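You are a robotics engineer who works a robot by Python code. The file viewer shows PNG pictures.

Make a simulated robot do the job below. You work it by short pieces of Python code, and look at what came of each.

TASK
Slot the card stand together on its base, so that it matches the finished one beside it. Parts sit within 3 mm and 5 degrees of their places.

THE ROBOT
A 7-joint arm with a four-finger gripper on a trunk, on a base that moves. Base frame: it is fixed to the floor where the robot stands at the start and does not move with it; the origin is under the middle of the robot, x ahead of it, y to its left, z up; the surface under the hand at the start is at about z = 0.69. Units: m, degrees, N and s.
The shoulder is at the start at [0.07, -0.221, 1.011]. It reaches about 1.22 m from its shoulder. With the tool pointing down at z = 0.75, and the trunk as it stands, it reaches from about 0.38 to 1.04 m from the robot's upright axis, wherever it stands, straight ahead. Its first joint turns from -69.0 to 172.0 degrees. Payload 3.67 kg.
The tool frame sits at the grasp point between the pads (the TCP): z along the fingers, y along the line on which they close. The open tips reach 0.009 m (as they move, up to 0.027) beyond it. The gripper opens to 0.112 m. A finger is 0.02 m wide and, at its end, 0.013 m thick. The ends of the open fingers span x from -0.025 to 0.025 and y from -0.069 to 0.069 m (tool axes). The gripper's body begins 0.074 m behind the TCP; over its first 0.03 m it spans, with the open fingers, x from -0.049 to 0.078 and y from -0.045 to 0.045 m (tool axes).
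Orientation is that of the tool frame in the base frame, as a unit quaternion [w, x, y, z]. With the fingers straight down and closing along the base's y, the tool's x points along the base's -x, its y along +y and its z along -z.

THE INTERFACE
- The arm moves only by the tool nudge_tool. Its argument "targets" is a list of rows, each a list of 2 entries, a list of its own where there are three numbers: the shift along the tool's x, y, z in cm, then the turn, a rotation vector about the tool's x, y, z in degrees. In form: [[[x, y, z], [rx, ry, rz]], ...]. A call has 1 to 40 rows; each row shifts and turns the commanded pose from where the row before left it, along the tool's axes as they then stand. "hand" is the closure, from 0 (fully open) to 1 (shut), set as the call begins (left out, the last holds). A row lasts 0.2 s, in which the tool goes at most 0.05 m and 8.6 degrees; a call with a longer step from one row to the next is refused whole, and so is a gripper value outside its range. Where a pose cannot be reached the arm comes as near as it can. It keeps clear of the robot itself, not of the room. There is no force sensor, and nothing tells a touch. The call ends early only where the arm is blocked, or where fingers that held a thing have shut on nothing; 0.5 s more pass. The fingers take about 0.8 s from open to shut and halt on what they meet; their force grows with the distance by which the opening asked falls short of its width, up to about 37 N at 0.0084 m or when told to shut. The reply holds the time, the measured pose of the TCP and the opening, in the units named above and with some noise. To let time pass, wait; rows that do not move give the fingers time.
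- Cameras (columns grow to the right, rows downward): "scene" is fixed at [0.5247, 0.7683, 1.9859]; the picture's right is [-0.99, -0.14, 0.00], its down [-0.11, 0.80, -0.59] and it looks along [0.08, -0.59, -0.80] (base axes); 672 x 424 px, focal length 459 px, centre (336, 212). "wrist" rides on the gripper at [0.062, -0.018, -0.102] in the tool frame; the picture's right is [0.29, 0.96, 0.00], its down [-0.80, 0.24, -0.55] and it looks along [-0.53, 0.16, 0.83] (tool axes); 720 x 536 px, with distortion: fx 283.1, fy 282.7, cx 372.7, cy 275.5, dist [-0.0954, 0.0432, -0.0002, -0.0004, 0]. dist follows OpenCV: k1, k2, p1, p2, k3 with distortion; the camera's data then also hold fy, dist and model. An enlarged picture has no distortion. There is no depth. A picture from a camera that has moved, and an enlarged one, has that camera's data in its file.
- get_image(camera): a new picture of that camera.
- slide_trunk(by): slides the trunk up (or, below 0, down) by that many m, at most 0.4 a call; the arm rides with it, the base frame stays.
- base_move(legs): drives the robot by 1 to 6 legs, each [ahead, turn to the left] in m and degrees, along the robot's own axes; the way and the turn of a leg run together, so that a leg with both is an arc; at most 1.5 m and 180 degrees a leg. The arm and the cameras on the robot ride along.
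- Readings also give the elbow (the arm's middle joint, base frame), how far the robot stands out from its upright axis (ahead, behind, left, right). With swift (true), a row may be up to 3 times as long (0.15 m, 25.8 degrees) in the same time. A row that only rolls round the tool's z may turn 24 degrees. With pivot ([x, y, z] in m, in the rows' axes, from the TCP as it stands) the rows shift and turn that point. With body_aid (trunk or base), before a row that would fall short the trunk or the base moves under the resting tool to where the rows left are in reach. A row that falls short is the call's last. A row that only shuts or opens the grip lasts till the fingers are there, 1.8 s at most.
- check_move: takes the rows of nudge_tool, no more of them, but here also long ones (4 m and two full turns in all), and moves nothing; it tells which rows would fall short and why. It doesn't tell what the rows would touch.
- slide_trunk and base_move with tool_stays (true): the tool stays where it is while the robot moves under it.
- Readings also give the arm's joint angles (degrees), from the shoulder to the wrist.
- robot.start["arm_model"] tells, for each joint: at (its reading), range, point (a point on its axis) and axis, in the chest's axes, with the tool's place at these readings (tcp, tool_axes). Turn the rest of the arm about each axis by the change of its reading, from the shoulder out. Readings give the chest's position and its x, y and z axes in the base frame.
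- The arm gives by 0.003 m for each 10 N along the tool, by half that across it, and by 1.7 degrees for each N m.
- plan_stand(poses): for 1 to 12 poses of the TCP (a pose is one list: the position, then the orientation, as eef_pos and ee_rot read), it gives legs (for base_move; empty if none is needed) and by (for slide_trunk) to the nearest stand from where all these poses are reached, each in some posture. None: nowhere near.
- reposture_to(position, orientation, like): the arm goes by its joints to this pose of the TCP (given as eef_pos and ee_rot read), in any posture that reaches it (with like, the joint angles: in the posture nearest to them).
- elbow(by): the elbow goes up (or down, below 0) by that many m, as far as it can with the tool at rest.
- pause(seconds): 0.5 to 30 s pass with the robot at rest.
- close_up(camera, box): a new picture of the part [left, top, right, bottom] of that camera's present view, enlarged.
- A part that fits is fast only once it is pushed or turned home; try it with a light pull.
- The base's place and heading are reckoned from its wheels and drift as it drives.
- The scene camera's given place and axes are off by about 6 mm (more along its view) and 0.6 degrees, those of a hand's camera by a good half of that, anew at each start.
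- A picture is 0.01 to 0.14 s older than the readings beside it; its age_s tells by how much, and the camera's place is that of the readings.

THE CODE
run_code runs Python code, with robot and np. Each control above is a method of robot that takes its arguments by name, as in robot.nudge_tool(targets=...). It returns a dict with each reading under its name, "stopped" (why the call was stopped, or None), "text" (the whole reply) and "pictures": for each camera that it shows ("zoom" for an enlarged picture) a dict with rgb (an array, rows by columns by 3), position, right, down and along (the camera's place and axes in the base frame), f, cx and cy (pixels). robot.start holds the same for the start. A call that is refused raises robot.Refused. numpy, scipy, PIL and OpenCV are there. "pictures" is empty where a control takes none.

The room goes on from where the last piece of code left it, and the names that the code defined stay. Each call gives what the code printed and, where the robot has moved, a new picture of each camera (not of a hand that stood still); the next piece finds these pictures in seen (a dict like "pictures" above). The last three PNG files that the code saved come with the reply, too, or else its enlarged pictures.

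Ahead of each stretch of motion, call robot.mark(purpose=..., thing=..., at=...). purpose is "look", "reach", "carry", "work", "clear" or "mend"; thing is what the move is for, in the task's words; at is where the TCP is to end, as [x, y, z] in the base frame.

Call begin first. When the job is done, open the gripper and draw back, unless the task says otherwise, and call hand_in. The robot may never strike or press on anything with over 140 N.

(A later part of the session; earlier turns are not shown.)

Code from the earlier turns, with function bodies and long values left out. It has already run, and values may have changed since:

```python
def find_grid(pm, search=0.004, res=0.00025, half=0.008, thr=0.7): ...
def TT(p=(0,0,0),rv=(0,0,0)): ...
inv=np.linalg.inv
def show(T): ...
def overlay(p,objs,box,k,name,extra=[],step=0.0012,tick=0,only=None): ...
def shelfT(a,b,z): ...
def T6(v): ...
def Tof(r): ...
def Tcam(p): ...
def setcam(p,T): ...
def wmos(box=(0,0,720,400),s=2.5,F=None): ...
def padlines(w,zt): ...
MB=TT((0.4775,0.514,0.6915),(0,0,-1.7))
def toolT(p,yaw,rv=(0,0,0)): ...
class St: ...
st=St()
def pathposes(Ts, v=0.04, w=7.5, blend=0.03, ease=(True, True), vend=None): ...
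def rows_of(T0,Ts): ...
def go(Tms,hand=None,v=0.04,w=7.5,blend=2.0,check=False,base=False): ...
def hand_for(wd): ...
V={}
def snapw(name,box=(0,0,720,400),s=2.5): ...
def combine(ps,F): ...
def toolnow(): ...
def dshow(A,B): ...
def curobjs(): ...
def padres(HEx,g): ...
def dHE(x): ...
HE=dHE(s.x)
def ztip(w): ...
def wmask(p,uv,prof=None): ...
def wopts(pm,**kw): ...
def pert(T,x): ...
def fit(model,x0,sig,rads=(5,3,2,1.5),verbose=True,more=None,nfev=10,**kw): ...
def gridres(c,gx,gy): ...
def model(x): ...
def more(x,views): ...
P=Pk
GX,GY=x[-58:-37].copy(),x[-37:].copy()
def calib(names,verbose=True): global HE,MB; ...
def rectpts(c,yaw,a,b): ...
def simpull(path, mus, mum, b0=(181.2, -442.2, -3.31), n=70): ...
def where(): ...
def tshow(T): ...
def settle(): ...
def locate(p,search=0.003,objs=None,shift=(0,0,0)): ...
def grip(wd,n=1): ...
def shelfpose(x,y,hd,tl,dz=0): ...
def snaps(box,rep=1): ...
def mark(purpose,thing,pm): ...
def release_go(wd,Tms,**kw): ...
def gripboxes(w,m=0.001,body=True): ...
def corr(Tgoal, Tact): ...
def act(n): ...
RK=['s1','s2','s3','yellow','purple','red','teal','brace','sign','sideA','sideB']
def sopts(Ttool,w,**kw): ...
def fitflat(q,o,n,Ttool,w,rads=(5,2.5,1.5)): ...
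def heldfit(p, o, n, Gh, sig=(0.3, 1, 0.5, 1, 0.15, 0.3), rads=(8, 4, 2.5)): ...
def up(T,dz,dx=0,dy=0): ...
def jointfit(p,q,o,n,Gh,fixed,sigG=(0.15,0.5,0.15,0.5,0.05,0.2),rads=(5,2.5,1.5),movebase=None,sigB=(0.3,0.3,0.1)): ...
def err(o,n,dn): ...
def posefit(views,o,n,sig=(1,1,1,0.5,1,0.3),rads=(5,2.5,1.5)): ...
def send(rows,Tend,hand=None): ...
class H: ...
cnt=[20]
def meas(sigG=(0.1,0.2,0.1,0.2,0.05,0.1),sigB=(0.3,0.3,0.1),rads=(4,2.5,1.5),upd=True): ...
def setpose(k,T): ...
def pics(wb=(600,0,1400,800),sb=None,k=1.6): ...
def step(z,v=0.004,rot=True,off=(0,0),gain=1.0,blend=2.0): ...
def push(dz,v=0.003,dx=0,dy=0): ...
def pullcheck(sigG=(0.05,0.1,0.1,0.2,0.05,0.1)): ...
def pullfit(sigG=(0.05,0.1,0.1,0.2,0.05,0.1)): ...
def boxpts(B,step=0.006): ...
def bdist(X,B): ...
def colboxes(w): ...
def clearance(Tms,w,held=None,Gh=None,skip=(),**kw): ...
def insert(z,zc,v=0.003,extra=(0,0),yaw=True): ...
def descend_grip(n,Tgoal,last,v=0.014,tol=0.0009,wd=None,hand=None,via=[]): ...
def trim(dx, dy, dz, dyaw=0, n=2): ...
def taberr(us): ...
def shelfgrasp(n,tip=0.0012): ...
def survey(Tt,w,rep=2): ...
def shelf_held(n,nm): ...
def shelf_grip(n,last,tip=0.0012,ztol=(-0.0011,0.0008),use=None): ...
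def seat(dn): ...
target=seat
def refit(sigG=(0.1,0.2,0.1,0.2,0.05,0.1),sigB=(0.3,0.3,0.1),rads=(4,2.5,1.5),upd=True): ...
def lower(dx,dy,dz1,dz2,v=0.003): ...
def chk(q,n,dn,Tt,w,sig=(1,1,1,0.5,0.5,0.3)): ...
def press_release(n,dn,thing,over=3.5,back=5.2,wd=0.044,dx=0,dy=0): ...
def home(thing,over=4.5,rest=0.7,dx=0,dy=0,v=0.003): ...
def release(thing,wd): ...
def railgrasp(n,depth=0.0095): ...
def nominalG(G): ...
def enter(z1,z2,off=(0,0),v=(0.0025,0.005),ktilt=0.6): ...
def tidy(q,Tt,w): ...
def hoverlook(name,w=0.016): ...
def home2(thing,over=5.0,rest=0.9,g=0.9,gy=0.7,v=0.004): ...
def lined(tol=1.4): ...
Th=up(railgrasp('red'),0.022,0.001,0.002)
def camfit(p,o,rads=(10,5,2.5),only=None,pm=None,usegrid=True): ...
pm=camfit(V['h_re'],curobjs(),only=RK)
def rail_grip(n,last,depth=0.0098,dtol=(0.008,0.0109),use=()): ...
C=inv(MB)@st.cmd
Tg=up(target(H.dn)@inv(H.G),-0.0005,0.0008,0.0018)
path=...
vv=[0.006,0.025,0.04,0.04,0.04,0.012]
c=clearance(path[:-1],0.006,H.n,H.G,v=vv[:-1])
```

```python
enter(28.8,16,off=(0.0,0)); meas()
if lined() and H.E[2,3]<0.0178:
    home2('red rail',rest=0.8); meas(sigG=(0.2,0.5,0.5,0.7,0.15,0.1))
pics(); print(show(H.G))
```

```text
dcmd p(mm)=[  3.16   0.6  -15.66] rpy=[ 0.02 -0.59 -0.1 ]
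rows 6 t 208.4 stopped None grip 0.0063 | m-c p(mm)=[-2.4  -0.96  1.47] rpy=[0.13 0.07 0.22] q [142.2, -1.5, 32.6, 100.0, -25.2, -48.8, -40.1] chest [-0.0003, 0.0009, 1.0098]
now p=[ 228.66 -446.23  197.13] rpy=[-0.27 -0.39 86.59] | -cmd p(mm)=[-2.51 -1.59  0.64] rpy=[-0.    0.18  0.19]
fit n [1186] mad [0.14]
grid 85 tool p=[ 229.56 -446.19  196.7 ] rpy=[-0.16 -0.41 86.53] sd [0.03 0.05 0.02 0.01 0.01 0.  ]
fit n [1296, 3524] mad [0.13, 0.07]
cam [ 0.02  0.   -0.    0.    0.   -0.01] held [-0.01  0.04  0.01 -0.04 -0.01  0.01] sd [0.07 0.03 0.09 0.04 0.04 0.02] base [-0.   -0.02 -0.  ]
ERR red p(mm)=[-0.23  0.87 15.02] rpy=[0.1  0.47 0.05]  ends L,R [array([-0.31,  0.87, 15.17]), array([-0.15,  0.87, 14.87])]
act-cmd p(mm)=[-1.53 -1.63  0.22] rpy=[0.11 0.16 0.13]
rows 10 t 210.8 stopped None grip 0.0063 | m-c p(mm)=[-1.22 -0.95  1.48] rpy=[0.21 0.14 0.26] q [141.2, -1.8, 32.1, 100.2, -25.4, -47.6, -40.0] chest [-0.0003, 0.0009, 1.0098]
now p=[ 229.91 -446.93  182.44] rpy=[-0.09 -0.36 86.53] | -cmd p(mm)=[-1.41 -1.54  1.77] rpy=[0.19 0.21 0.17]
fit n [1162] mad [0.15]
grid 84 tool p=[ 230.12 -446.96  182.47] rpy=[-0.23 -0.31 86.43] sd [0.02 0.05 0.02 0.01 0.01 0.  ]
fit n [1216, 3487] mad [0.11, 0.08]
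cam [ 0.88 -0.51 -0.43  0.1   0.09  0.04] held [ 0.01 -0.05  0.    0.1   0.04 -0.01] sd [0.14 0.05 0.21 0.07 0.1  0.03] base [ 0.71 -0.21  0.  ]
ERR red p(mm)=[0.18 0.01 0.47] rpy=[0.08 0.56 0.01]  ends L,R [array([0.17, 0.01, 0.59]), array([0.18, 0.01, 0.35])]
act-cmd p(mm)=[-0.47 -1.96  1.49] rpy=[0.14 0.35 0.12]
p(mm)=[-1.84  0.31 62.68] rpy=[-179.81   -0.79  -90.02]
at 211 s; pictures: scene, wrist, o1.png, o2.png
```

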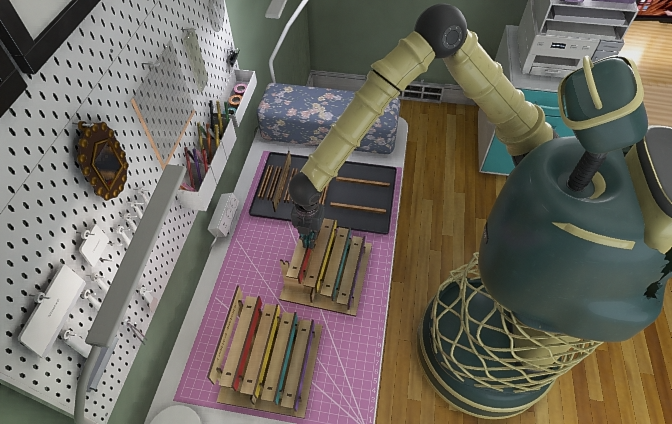

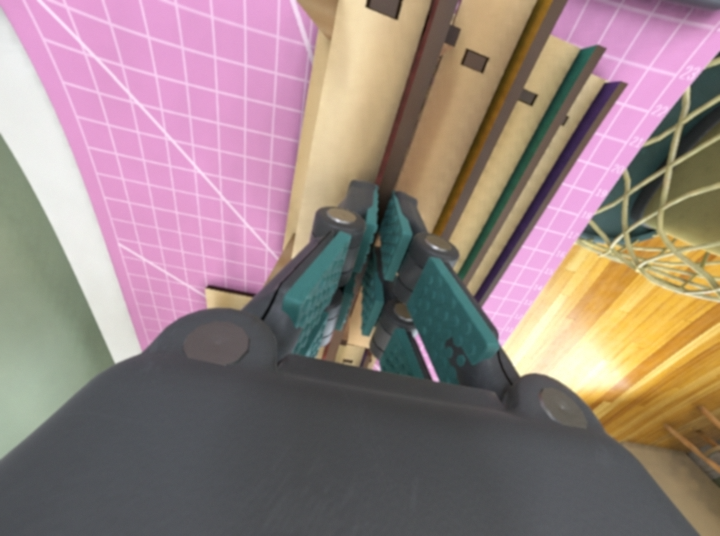

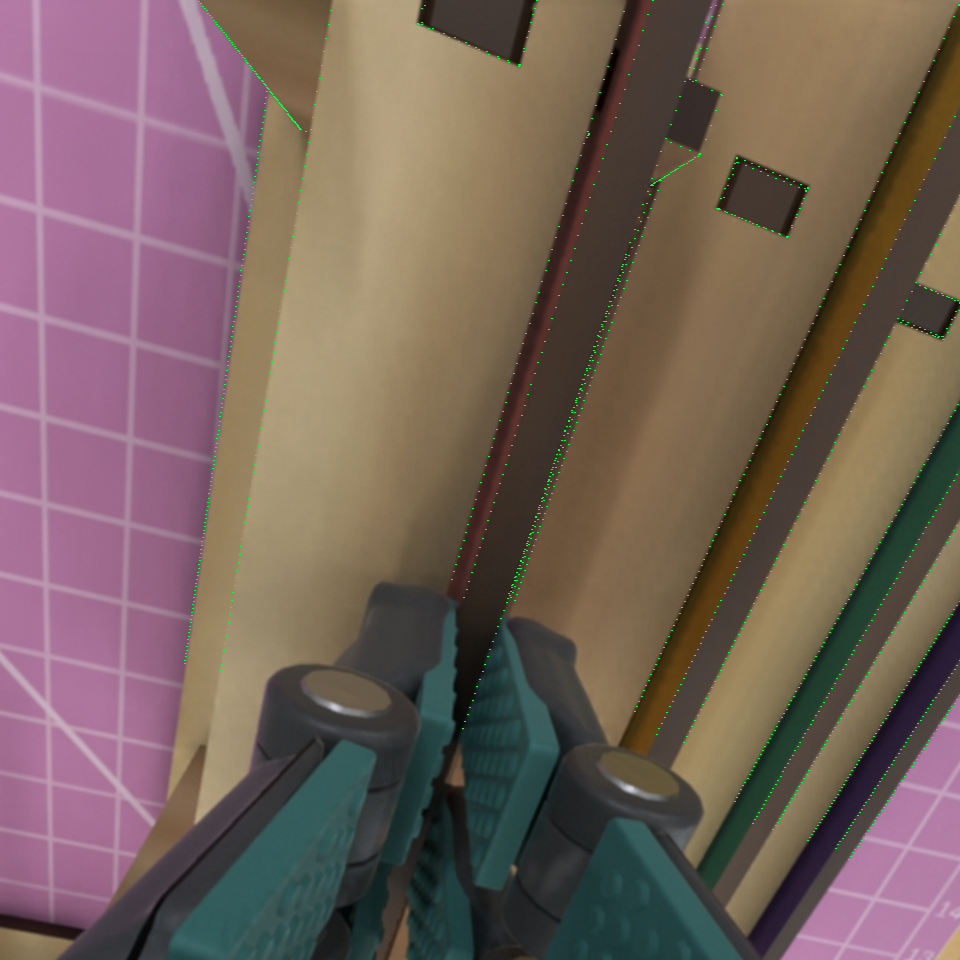

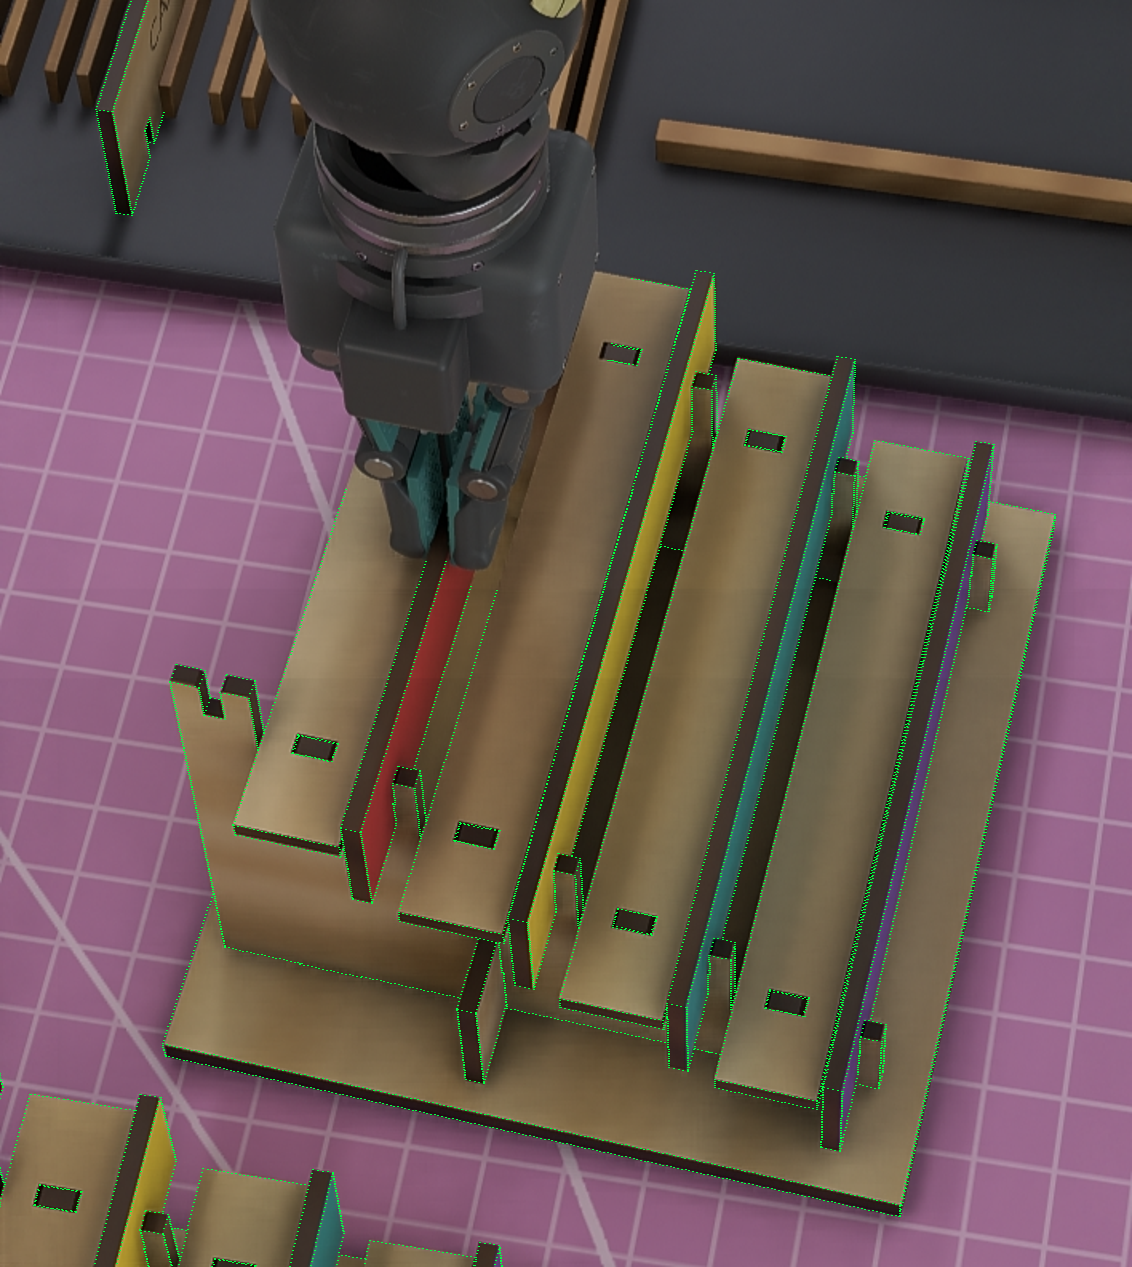

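```python
release('red rail',0.016)
C=inv(MB)@st.cmd
Th=up(railgrasp('sign'),0.022,0.0014,0.0016)
path=[up(C,0.03), up(C,0.042,-0.008,-0.06), up(C,0.033,0.0,-0.17), up(Th,0.034,-0.014,0.012), Th]
vv=[0.02,0.04,0.045,0.045,0.018]
c=clearance(path,0.016,v=vv,skip=('red','s4')); go(path,v=vv,check=True); assert c>0.010
mark('reach','sign',railgrasp('sign',0.024)[:3,3]); go(path,v=vv); H.rs=0.01; hoverlook('h_sg')
```

```text
rows 1 t 211.6 stopped None grip 0.0163 | m-c p(mm)=[-1.12 -0.95  1.68] rpy=[0.13 0.07 0.26] q [141.3, -1.9, 32.1, 100.2, -25.5, -47.5, -40.0] chest [-0.0004, 0.0009, 1.0099]
rows 15 clear: [(('hand', 'sign'), 13.4, 14)]
15 every row is in reach
rows 15 t 215.1 stopped None grip 0.0163 | m-c p(mm)=[-2.55 -1.61 -1.09] rpy=[ 0.11  0.06 -0.22] q [127.6, 19.0, 20.4, 83.6, -35.3, -52.8, -66.6] chest [0.0002, -0.0009, 1.0102]
now p=[ 402.5  -759.39  103.86] rpy=[ 0.08  0.11 89.79] | -cmd p(mm)=[-2.84 -1.1  -1.79] rpy=[ 0.09  0.11 -0.21]
fit n [393] mad [0.06]
base [ 181.48 -442.44    9.      0.      0.     -3.52]
fit n [361] mad [0.06]
sideA d [ 0.74 -0.07  0.   -0.01  0.   -0.01] sd [0.04 0.07 0.03 0.04 0.02 0.03]
ERR sideA p(mm)=[0.36 0.08 0.  ] rpy=[-0.01  0.   -0.13]
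  tab y [0.25, 0.15, 0.04, -0.06]
fit n [273] mad [0.09]
sideB d [ 0.53 -0.09  0.    0.03 -0.    0.01] sd [0.05 0.19 0.03 0.11 0.02 0.07]
ERR sideB p(mm)=[0.34 0.27 0.  ] rpy=[ 0.03  0.   -0.1 ]
  tab y [0.38, 0.28, 0.18, 0.08]
fit n [213] mad [0.03]
s3 d [-0.03 -0.28 -0.    0.   -0.    0.18] sd [0.04 0.05 0.02 0.02 0.02 0.04]
  vs seat p(mm)=[-0.01 -0.28 -0.  ] rpy=[ 0.   -0.    0.18]
ERR s3 p(mm)=[ 0.34  0.03 -0.  ] rpy=[ 0.   -0.    0.17]
fit n [225] mad [0.03]
s2 d [-0.33  0.2   0.   -0.    0.    0.03] sd [0.04 0.04 0.02 0.02 0.02 0.04]
  vs seat p(mm)=[-0.34  0.18  0.  ] rpy=[-0.   -0.    0.03]
ERR s2 p(mm)=[0.01 0.39 0.  ] rpy=[-0.   -0.    0.02]
fit n [219] mad [0.03]
s1 d [ 0.05 -0.23  0.    0.   -0.   -0.02] sd [0.04 0.04 0.02 0.02 0.02 0.03]
  vs seat p(mm)=[ 0.06 -0.23  0.  ] rpy=[ 0.   -0.   -0.02]
ERR s1 p(mm)=[ 0.41 -0.11  0.  ] rpy=[ 0.   -0.   -0.03]
fit n [341] mad [0.13]
s4 d [ 0.12 -0.2  -0.    0.    0.   -0.03] sd [0.04 0.04 0.02 0.02 0.02 0.04]
  vs seat p(mm)=[ 0.13 -0.19 -0.  ] rpy=[ 0.    0.   -0.03]
ERR s4 p(mm)=[ 0.49 -0.18 -0.  ] rpy=[ 0.    0.   -0.03]
fit n [347] mad [0.03]
purple d [-0.07  0.14 -0.    0.    0.06  0.04] sd [0.03 0.13 0.02 0.02 0.07 0.02]
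  vs seat p(mm)=[-0.08  0.13 -0.  ] rpy=[-0.    0.06  0.04]
ERR purple p(mm)=[ 0.27  0.49 -0.  ] rpy=[-0.    0.06  0.04]
fit n [521] mad [0.03]
teal d [ 0.22 -0.03  0.    0.    0.11  0.01] sd [0.03 0.12 0.02 0.02 0.06 0.01]
  vs seat p(mm)=[ 0.22 -0.02  0.  ] rpy=[-0.01  0.11  0.01]
ERR teal p(mm)=[0.57 0.24 0.  ] rpy=[-0.01  0.11  0.  ]
fit n [529] mad [0.11]
yellow d [-0.33  0.09  0.   -0.    0.33 -0.02] sd [0.03 0.1  0.02 0.02 0.06 0.02]
  vs seat p(mm)=[-0.34  0.07  0.  ] rpy=[-0.02  0.33 -0.02]
ERR yellow p(mm)=[0.01 0.23 0.  ] rpy=[-0.02  0.33 -0.03]
fit n [529] mad [0.03]
red d [ 0.09 -0.11  0.   -0.    0.07  0.04] sd [0.04 0.08 0.02 0.02 0.06 0.01]
  vs seat p(mm)=[ 0.1  -0.11  0.  ] rpy=[-0.    0.07  0.04]
ERR red p(mm)=[ 0.45 -0.05  0.  ] rpy=[-0.    0.07  0.03]
fit n [235] mad [0.17]
grid 0 tool p=[ 402.53 -761.59  101.79] rpy=[ 0.08  0.1  89.76] sd [0.06 0.29 0.55 0.01 0.01 0.01]
act-cmd p(mm)=[-2.77 -3.39 -3.86] rpy=[ 0.08  0.1  -0.24]
at 215 s; pictures: scene, wrist, o2.png, o1.png
```

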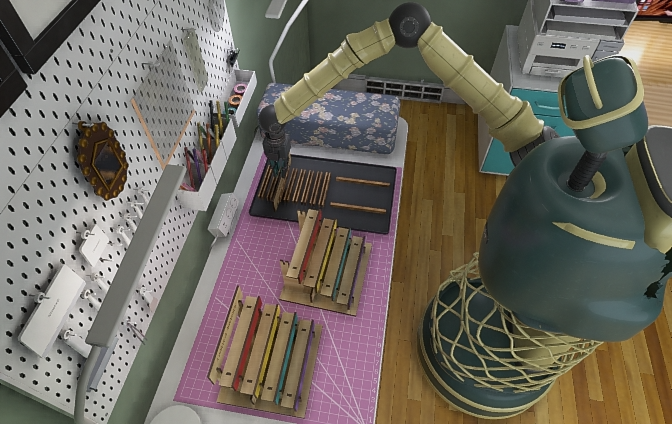

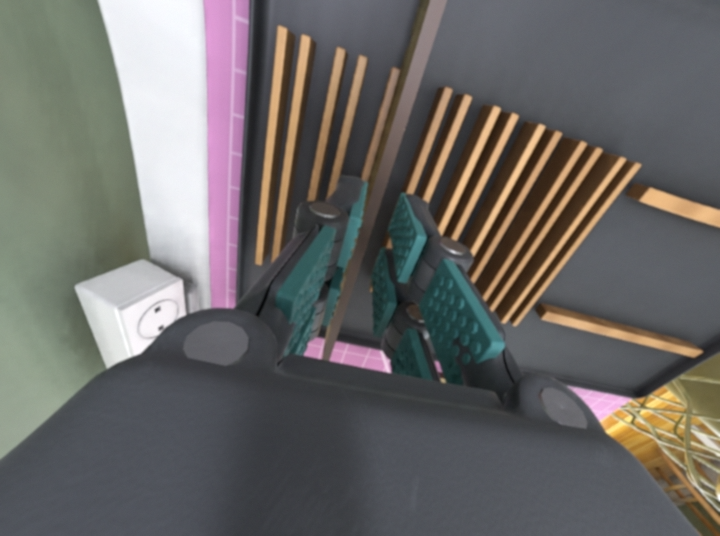

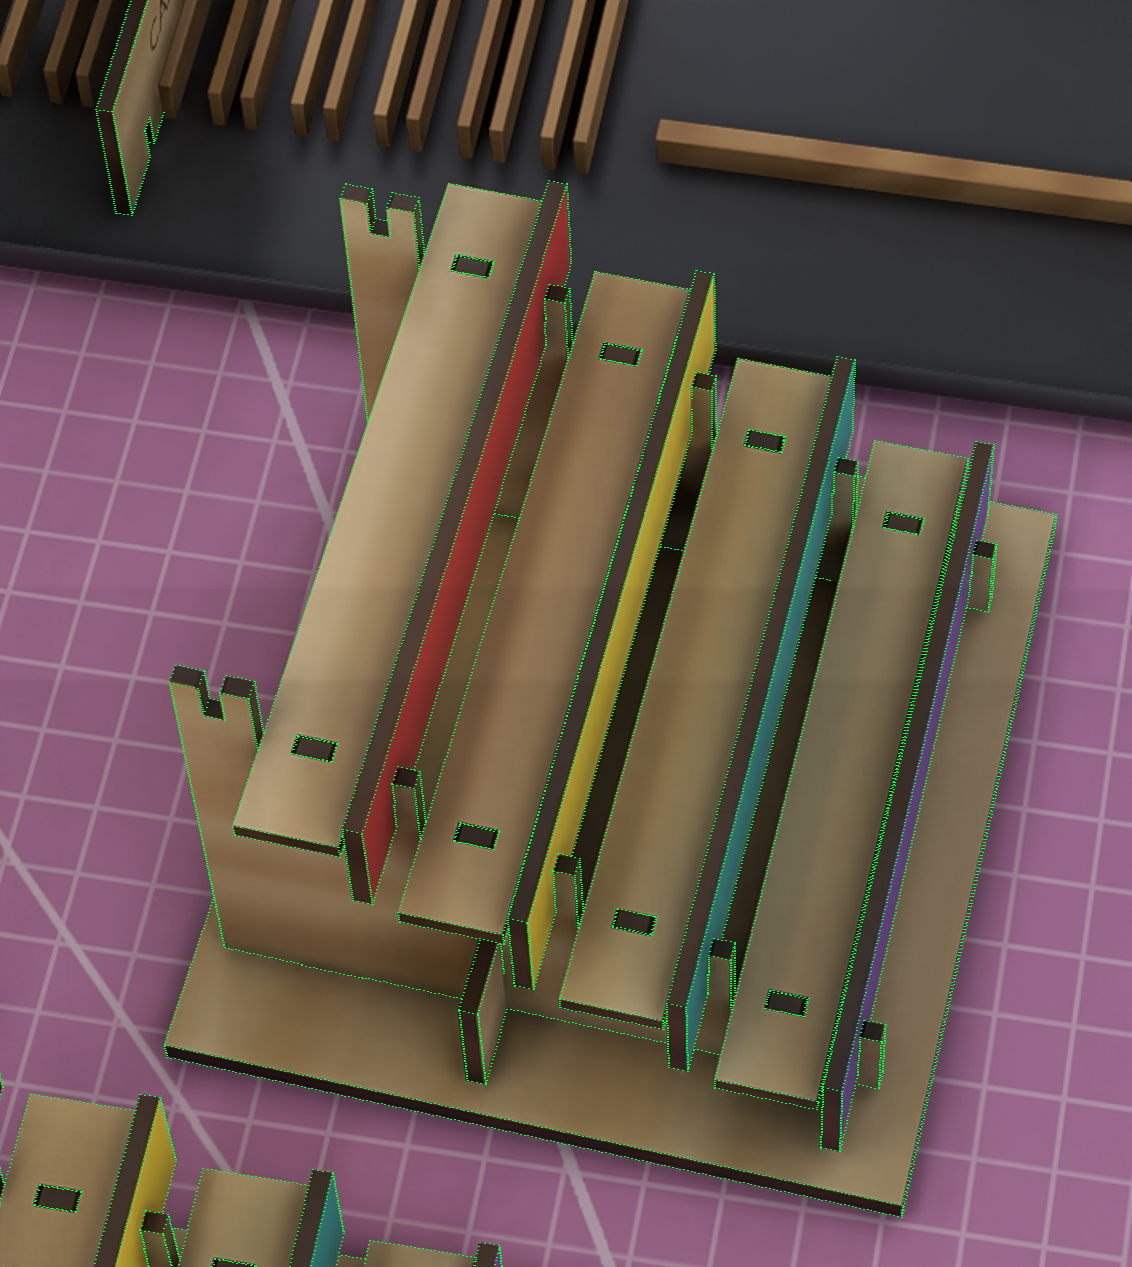

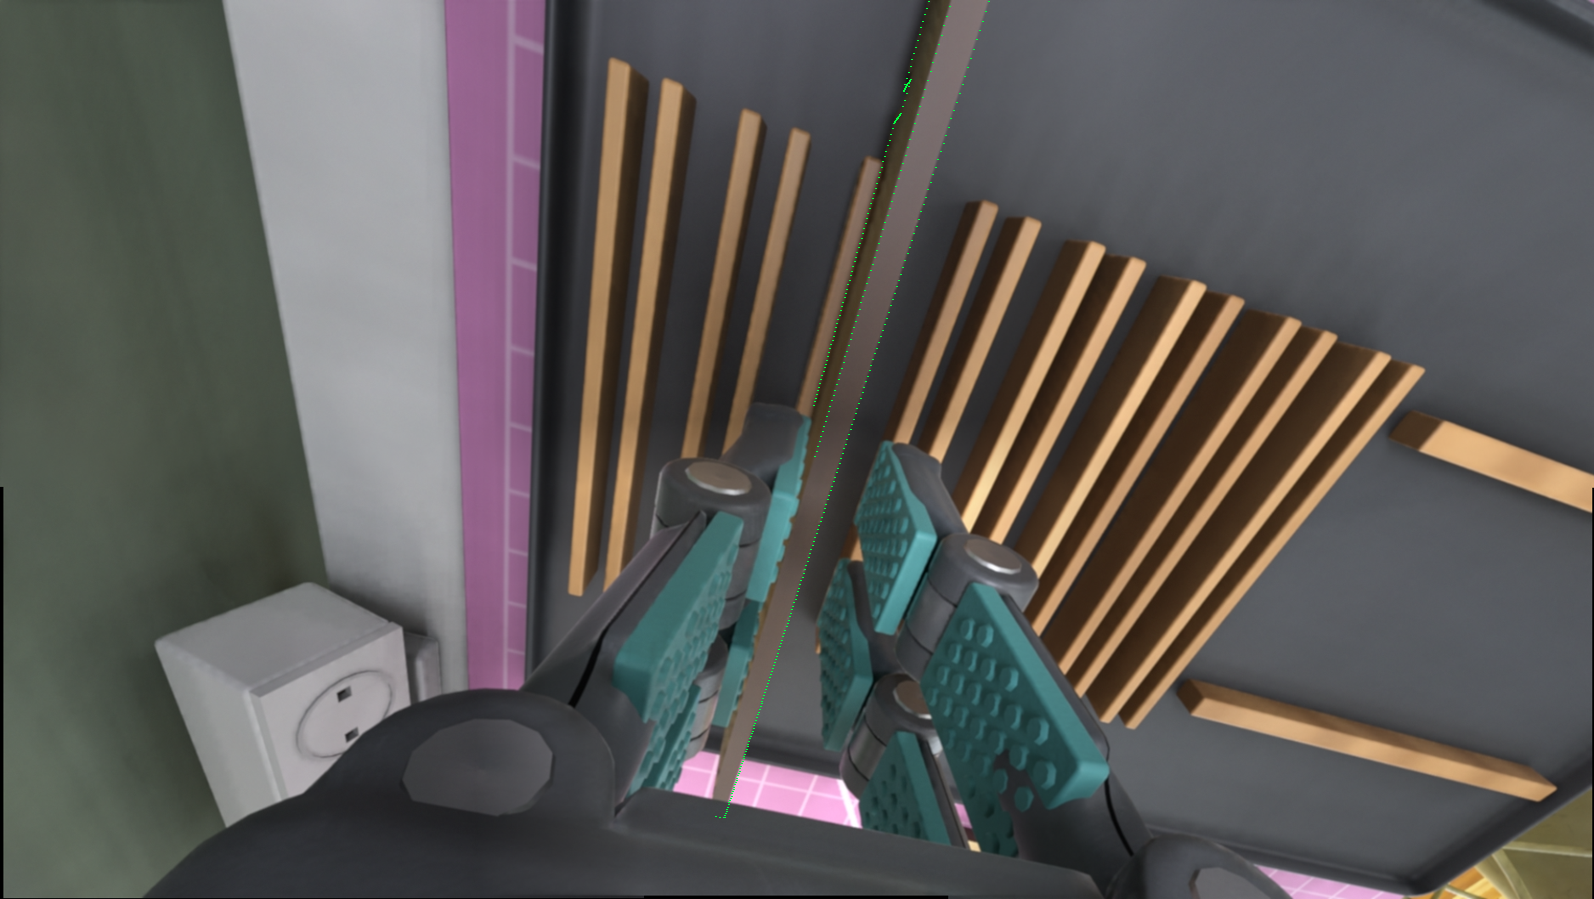

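```python
def blendfit(nm):
    p=V[nm]; A=act(nm); R=(inv(MB)@p['tool'])[:3,3]*0.5+(inv(MB)@p['eef'])[:3,3]*0.5+[0,-0.0005,0]
    A2=A.copy(); A2[1:3,3]=R[1:3]; p['Tm']=A2@HE; print('blend',tshow(A2))
blendfit('h_sg')
n='sign'; last='h_sg'; Tgoal=railgrasp(n,0.022)
b=0.5*(act(last)[:3,3]-(inv(MB)@st.cmd)[:3,3]-np.array([-0.0016,-0.0018,0.0]))
T=TT(b)@corr(Tgoal,act(last)); go([up(T,0.024),T],v=0.012); settle()
cnt[0]+=1; nm='g%d'%cnt[0]; p=snapw(nm); o=curobjs(); pm=camfit(p,o,only=RK,usegrid=False); H.last=nm; blendfit(nm)
overlay(pm,o,None,0.85,'o0.png',extra=wopts(pm)['extra'])
e=(inv(Tgoal)@act(nm))[:3,3]; print('grasp offset (tool)',(e*1000).round(2))
ey=-0.7*e[1] if abs(e[1])>0.0009 else 0
assert abs(ey)<0.003
if ey:
    T=st.cmd@TT((0,ey,0)); send(rows_of(st.cmd,[T])+[[[0,0,0],[0,0,0]]]*3,T,hand=1.0)
else: grip(None,3)
settle(); RK.remove(n); H.n=n; H.rs=0.15; H.dn='sign'
H.G=nominalG(inv(act(nm)@TT((0,ey,0.0003)))@o[n][1]); print('G',show(H.G))
C=inv(MB)@st.cmd; Tg=up(target(H.dn)@inv(H.G),-0.0005,0.001,0.002); print(tshow(Tg))
path=[up(C,0.026), up(C,0.06,-0.008), up(C,0.17,-0.09,0.025), up(Tg,0.056,-0.012,-0.215), up(Tg,0.052,-0.002,-0.025), up(Tg,0.038)]
vv=[0.006,0.025,0.04,0.04,0.04,0.012]
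clearance(path,0.006,H.n,H.G,v=vv); c=clearance(path[:-1],0.006,H.n,H.G,v=vv[:-1]); go(path,v=vv,check=True);
```

```text
blend p=[ 402.53 -760.15  104.21] rpy=[ 0.08  0.1  89.76]
rows 5 t 216.5 stopped None grip 0.0163 | m-c p(mm)=[-2.04 -2.15 -0.11] rpy=[0.35 0.15 0.19] q [125.2, 18.7, 20.1, 83.2, -35.8, -50.6, -66.9] chest [0.0001, -0.0011, 1.0102]
now p=[ 405.33 -759.29   71.48] rpy=[ 0.21  0.07 90.21] | -cmd p(mm)=[-0.8  -1.33 -0.39] rpy=[ 0.29  0.16 -0.03]
fit n [209] mad [0.07]
grid 0 tool p=[ 404.38 -763.     69.52] rpy=[ 0.21  0.07 90.23] sd [0.06 0.21 0.38 0.01 0.01 0.01]
blend p=[ 404.38 -760.21   71.62] rpy=[ 0.21  0.07 90.23]
grasp offset (tool) [ 0.41 -0.48 -0.47]
rows 3 t 217.4 stopped None grip 0.0059 | m-c p(mm)=[-1.94 -1.85 -0.01] rpy=[0.03 0.16 0.02] q [125.2, 18.5, 20.0, 83.2, -35.8, -50.6, -66.7] chest [0.0001, -0.0011, 1.0102]
now p=[ 406.21 -759.34   72.25] rpy=[-0.14  0.19 90.11] | -cmd p(mm)=[ 0.08 -1.42  0.38] rpy=[-0.05  0.28 -0.13]
G p(mm)=[-0.17 -0.2  67.17] rpy=[179.79   0.   -90.  ]
p=[ 281.41 -446.98  213.67] rpy=[ 0.21 -0.01 86.48]
rows 21 clear: [(('part', 'sideA'), 5.5, 20), (('part', 'sideB'), 5.5, 20)]
rows 19 clear: [(('part', 'sideB'), 19.5, 18), (('part', 'sideA'), 19.5, 18)]
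21 every row is in reach
at 217 s; pictures: scene, wrist, o0.png
```

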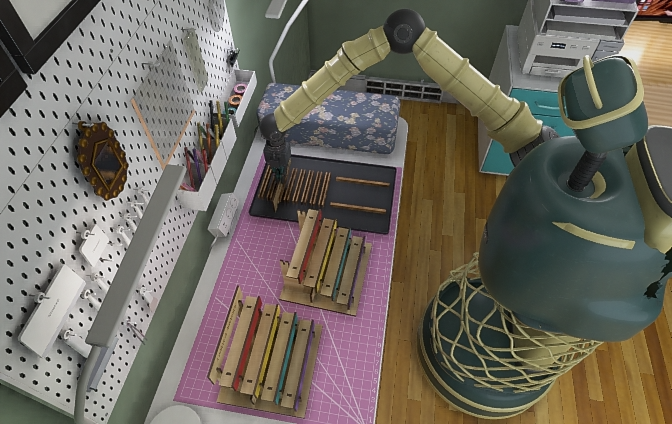

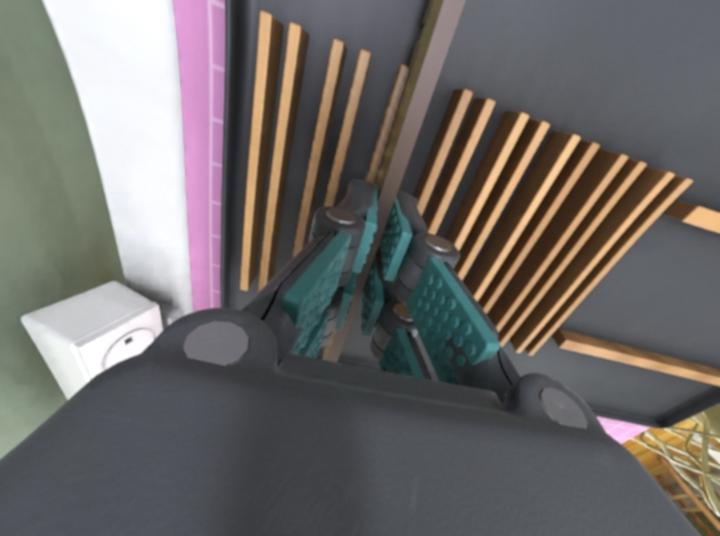

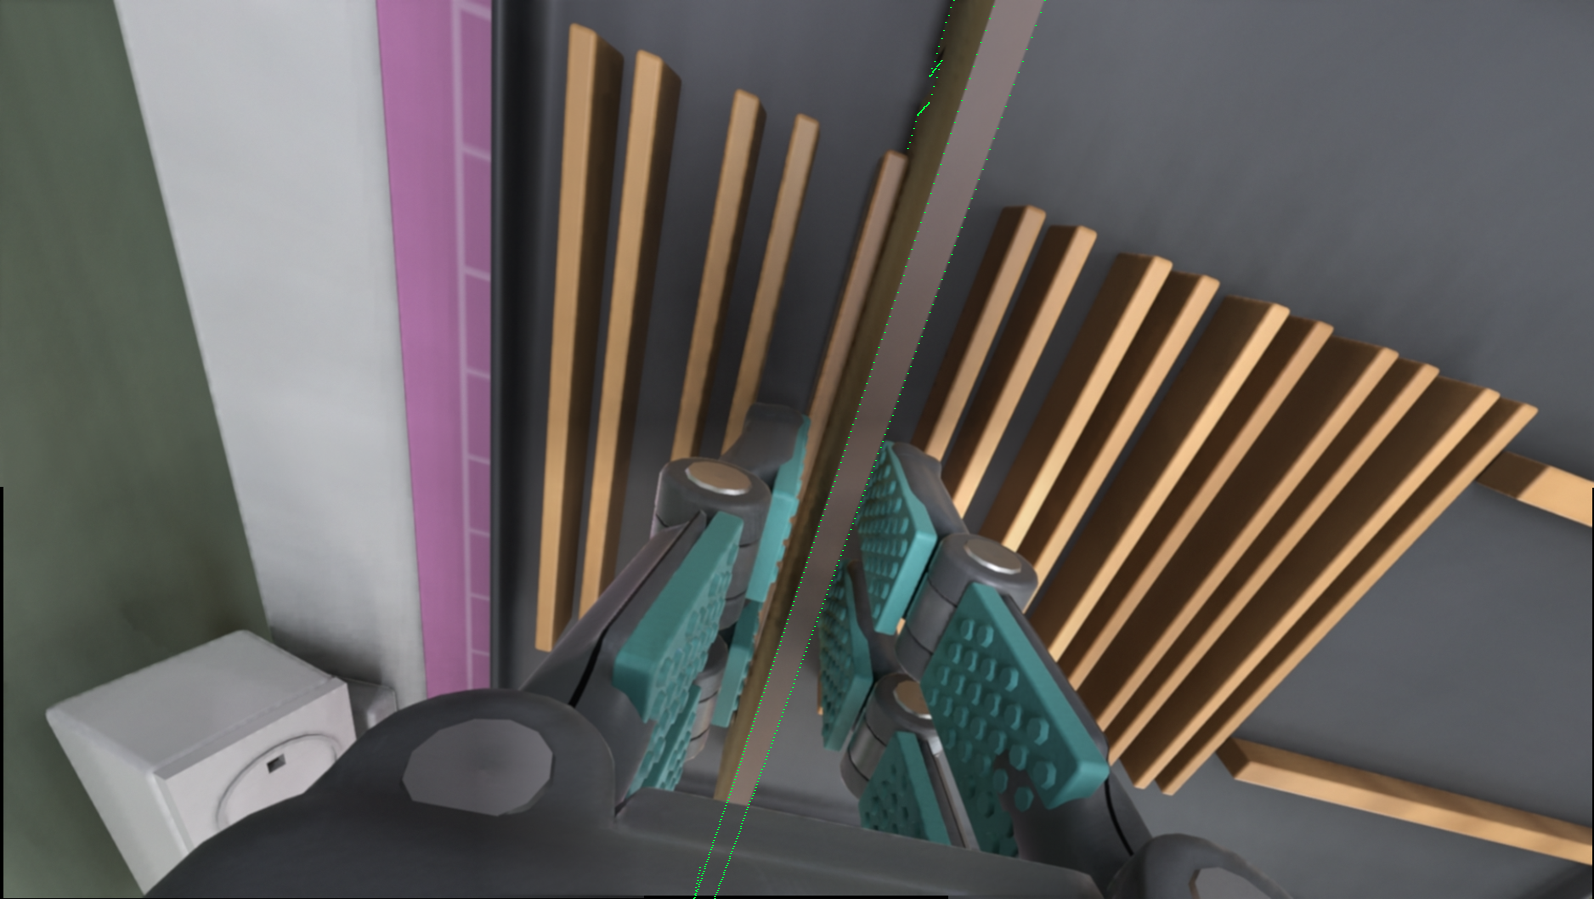

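```python
path[-1]=up(Tg,0.039); H.box=(255,185,380,322)
mark('carry','sign',Tg[:3,3]); go(path,v=vv); settle(); meas(sigG=(1.5,1,1,1.5,0.4,0.3),rads=(8,4,1.5)); pics(); print(show(H.G))
```

```text
rows 21 t 222.1 stopped None grip 0.0059 | m-c p(mm)=[1.69 0.19 3.39] rpy=[0.23 0.06 0.22] q [141.3, -0.3, 33.0, 90.5, -23.1, -57.5, -45.0] chest [0.0002, -0.0008, 1.0102]
now p=[ 282.45 -448.49  254.25] rpy=[ 0.38 -0.04 86.6 ] | -cmd p(mm)=[ 0.98 -1.55  1.58] rpy=[ 0.17 -0.03  0.12]
fit n [1743] mad [0.13]
grid 94 tool p=[ 282.45 -448.4   254.22] rpy=[ 0.43  0.17 86.65] sd [0.03 0.05 0.03 0.01 0.01 0.01]
fit n [1893, 4312] mad [0.11, 0.06]
cam [ 0.05  0.11  0.02 -0.01  0.01 -0.  ] held [-0.61  0.19  0.17 -0.34 -0.39 -0.04] sd [0.1  0.03 0.17 0.03 0.08 0.02] base [ 0.01  0.   -0.01]
ERR sign p(mm)=[ 1.59  1.63 39.9 ] rpy=[0.58 0.54 0.22]  ends L,R [array([ 1.25,  1.62, 40.81]), array([ 1.93,  1.63, 38.99])]
act-cmd p(mm)=[ 1.08 -1.35  1.56] rpy=[0.21 0.19 0.17]
p(mm)=[-0.78 -0.01 67.34] rpy=[-179.82   -0.34  -90.04]
at 222 s; pictures: scene, wrist, o1.png, o2.png
```

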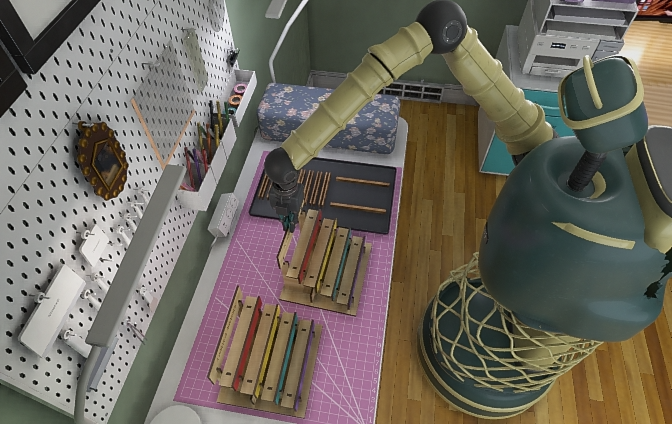

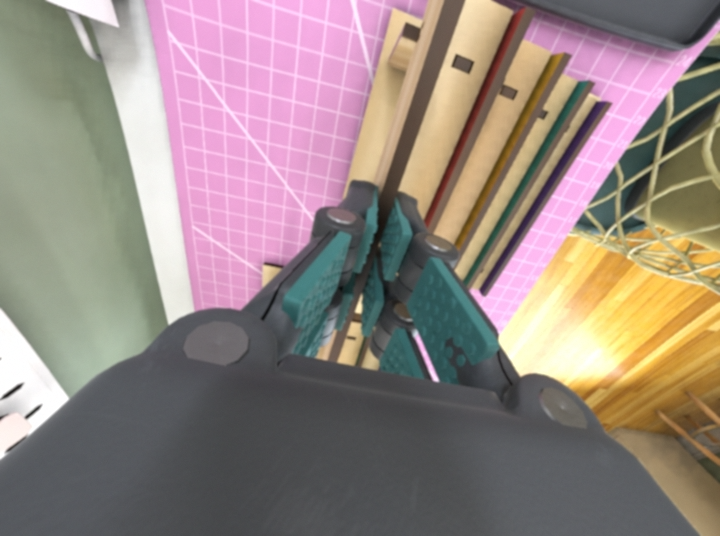

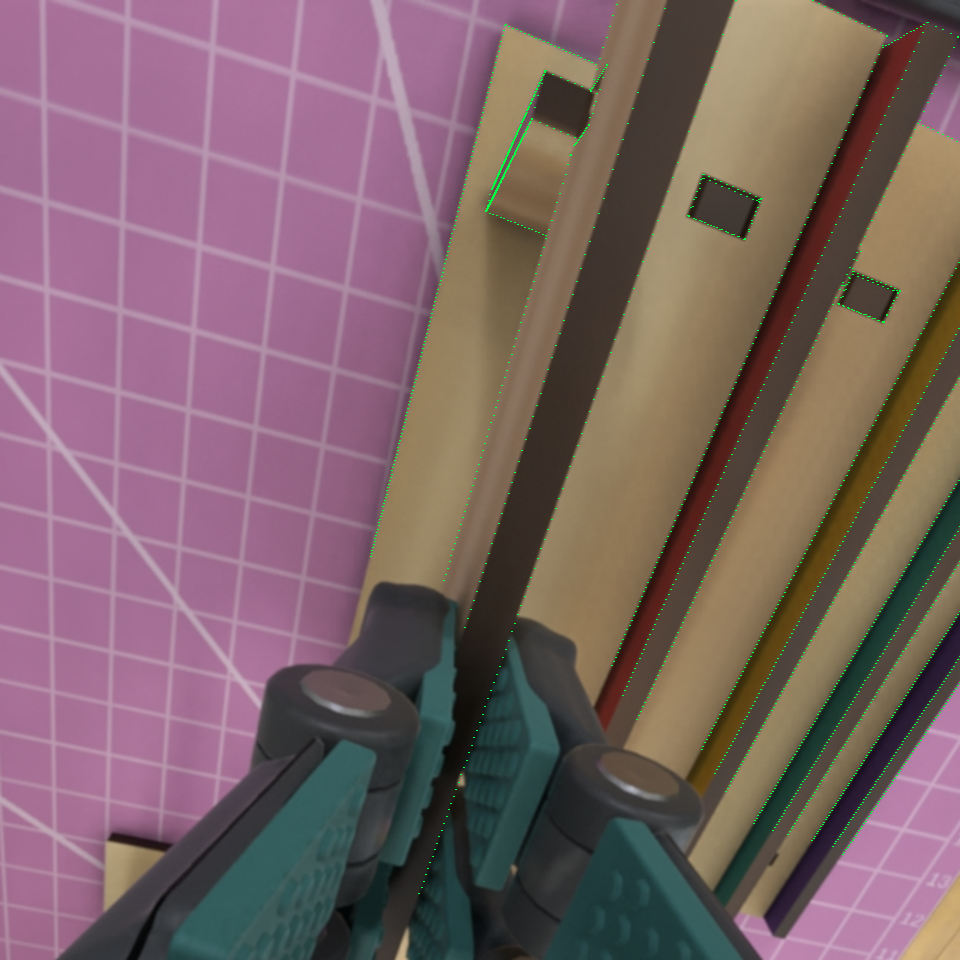

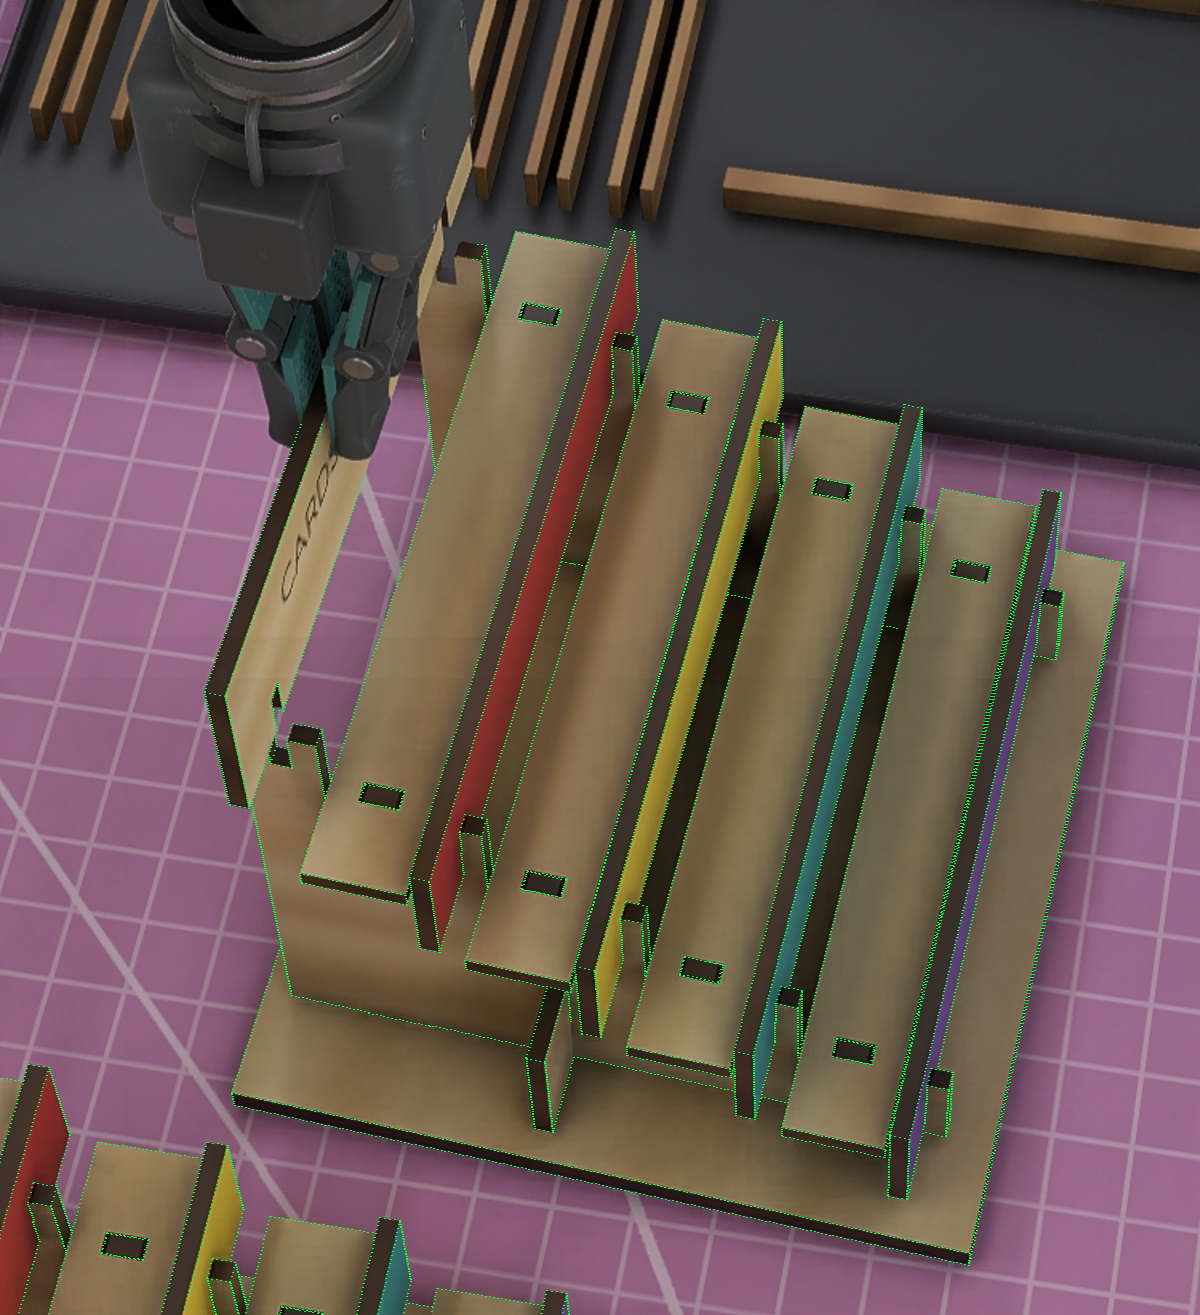

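```python
enter(35.5,19.5,off=(0.4,0),ktilt=0.7); meas()
if lined() and H.E[2,3]<0.0215:
    home2('sign',rest=1.0); meas(sigG=(0.2,0.5,0.5,0.7,0.3,0.1))
pics(); print(show(H.G))
```

```text
dcmd p(mm)=[ -1.71  -1.05 -20.39] rpy=[-0.43 -0.35 -0.22]
rows 7 t 223.8 stopped None grip 0.0059 | m-c p(mm)=[-0.07 -0.51  2.29] rpy=[0.17 0.26 0.03] q [140.6, -1.0, 32.2, 91.6, -23.5, -55.6, -44.1] chest [0.0002, -0.0009, 1.0102]
now p=[ 279.62 -448.37  234.34] rpy=[-0.18  0.01 86.07] | -cmd p(mm)=[-0.1  -0.34  2.07] rpy=[ 0.05  0.37 -0.19]
fit n [1539] mad [0.13]
grid 90 tool p=[ 279.44 -449.1   234.2 ] rpy=[-0.01  0.08 86.17] sd [0.03 0.04 0.03 0.01 0.01 0.  ]
fit n [1686, 4229] mad [0.12, 0.07]
cam [ 0.06  0.24  0.01 -0.03  0.01 -0.  ] held [-0.05 -0.04  0.08  0.07  0.04 -0.01] sd [0.06 0.03 0.08 0.03 0.04 0.02] base [0.01 0.07 0.01]
ERR sign p(mm)=[-1.19  0.29 19.77] rpy=[ 0.09  0.35 -0.26]  ends L,R [array([-0.77,  0.29, 19.91]), array([-1.6 ,  0.29, 19.62])]
act-cmd p(mm)=[-0.22 -0.89  1.9 ] rpy=[ 0.18  0.45 -0.09]
p(mm)=[-0.83 -0.05 67.41] rpy=[-179.86   -0.27  -90.04]
at 224 s; pictures: scene, wrist, o1.png, o2.png
```

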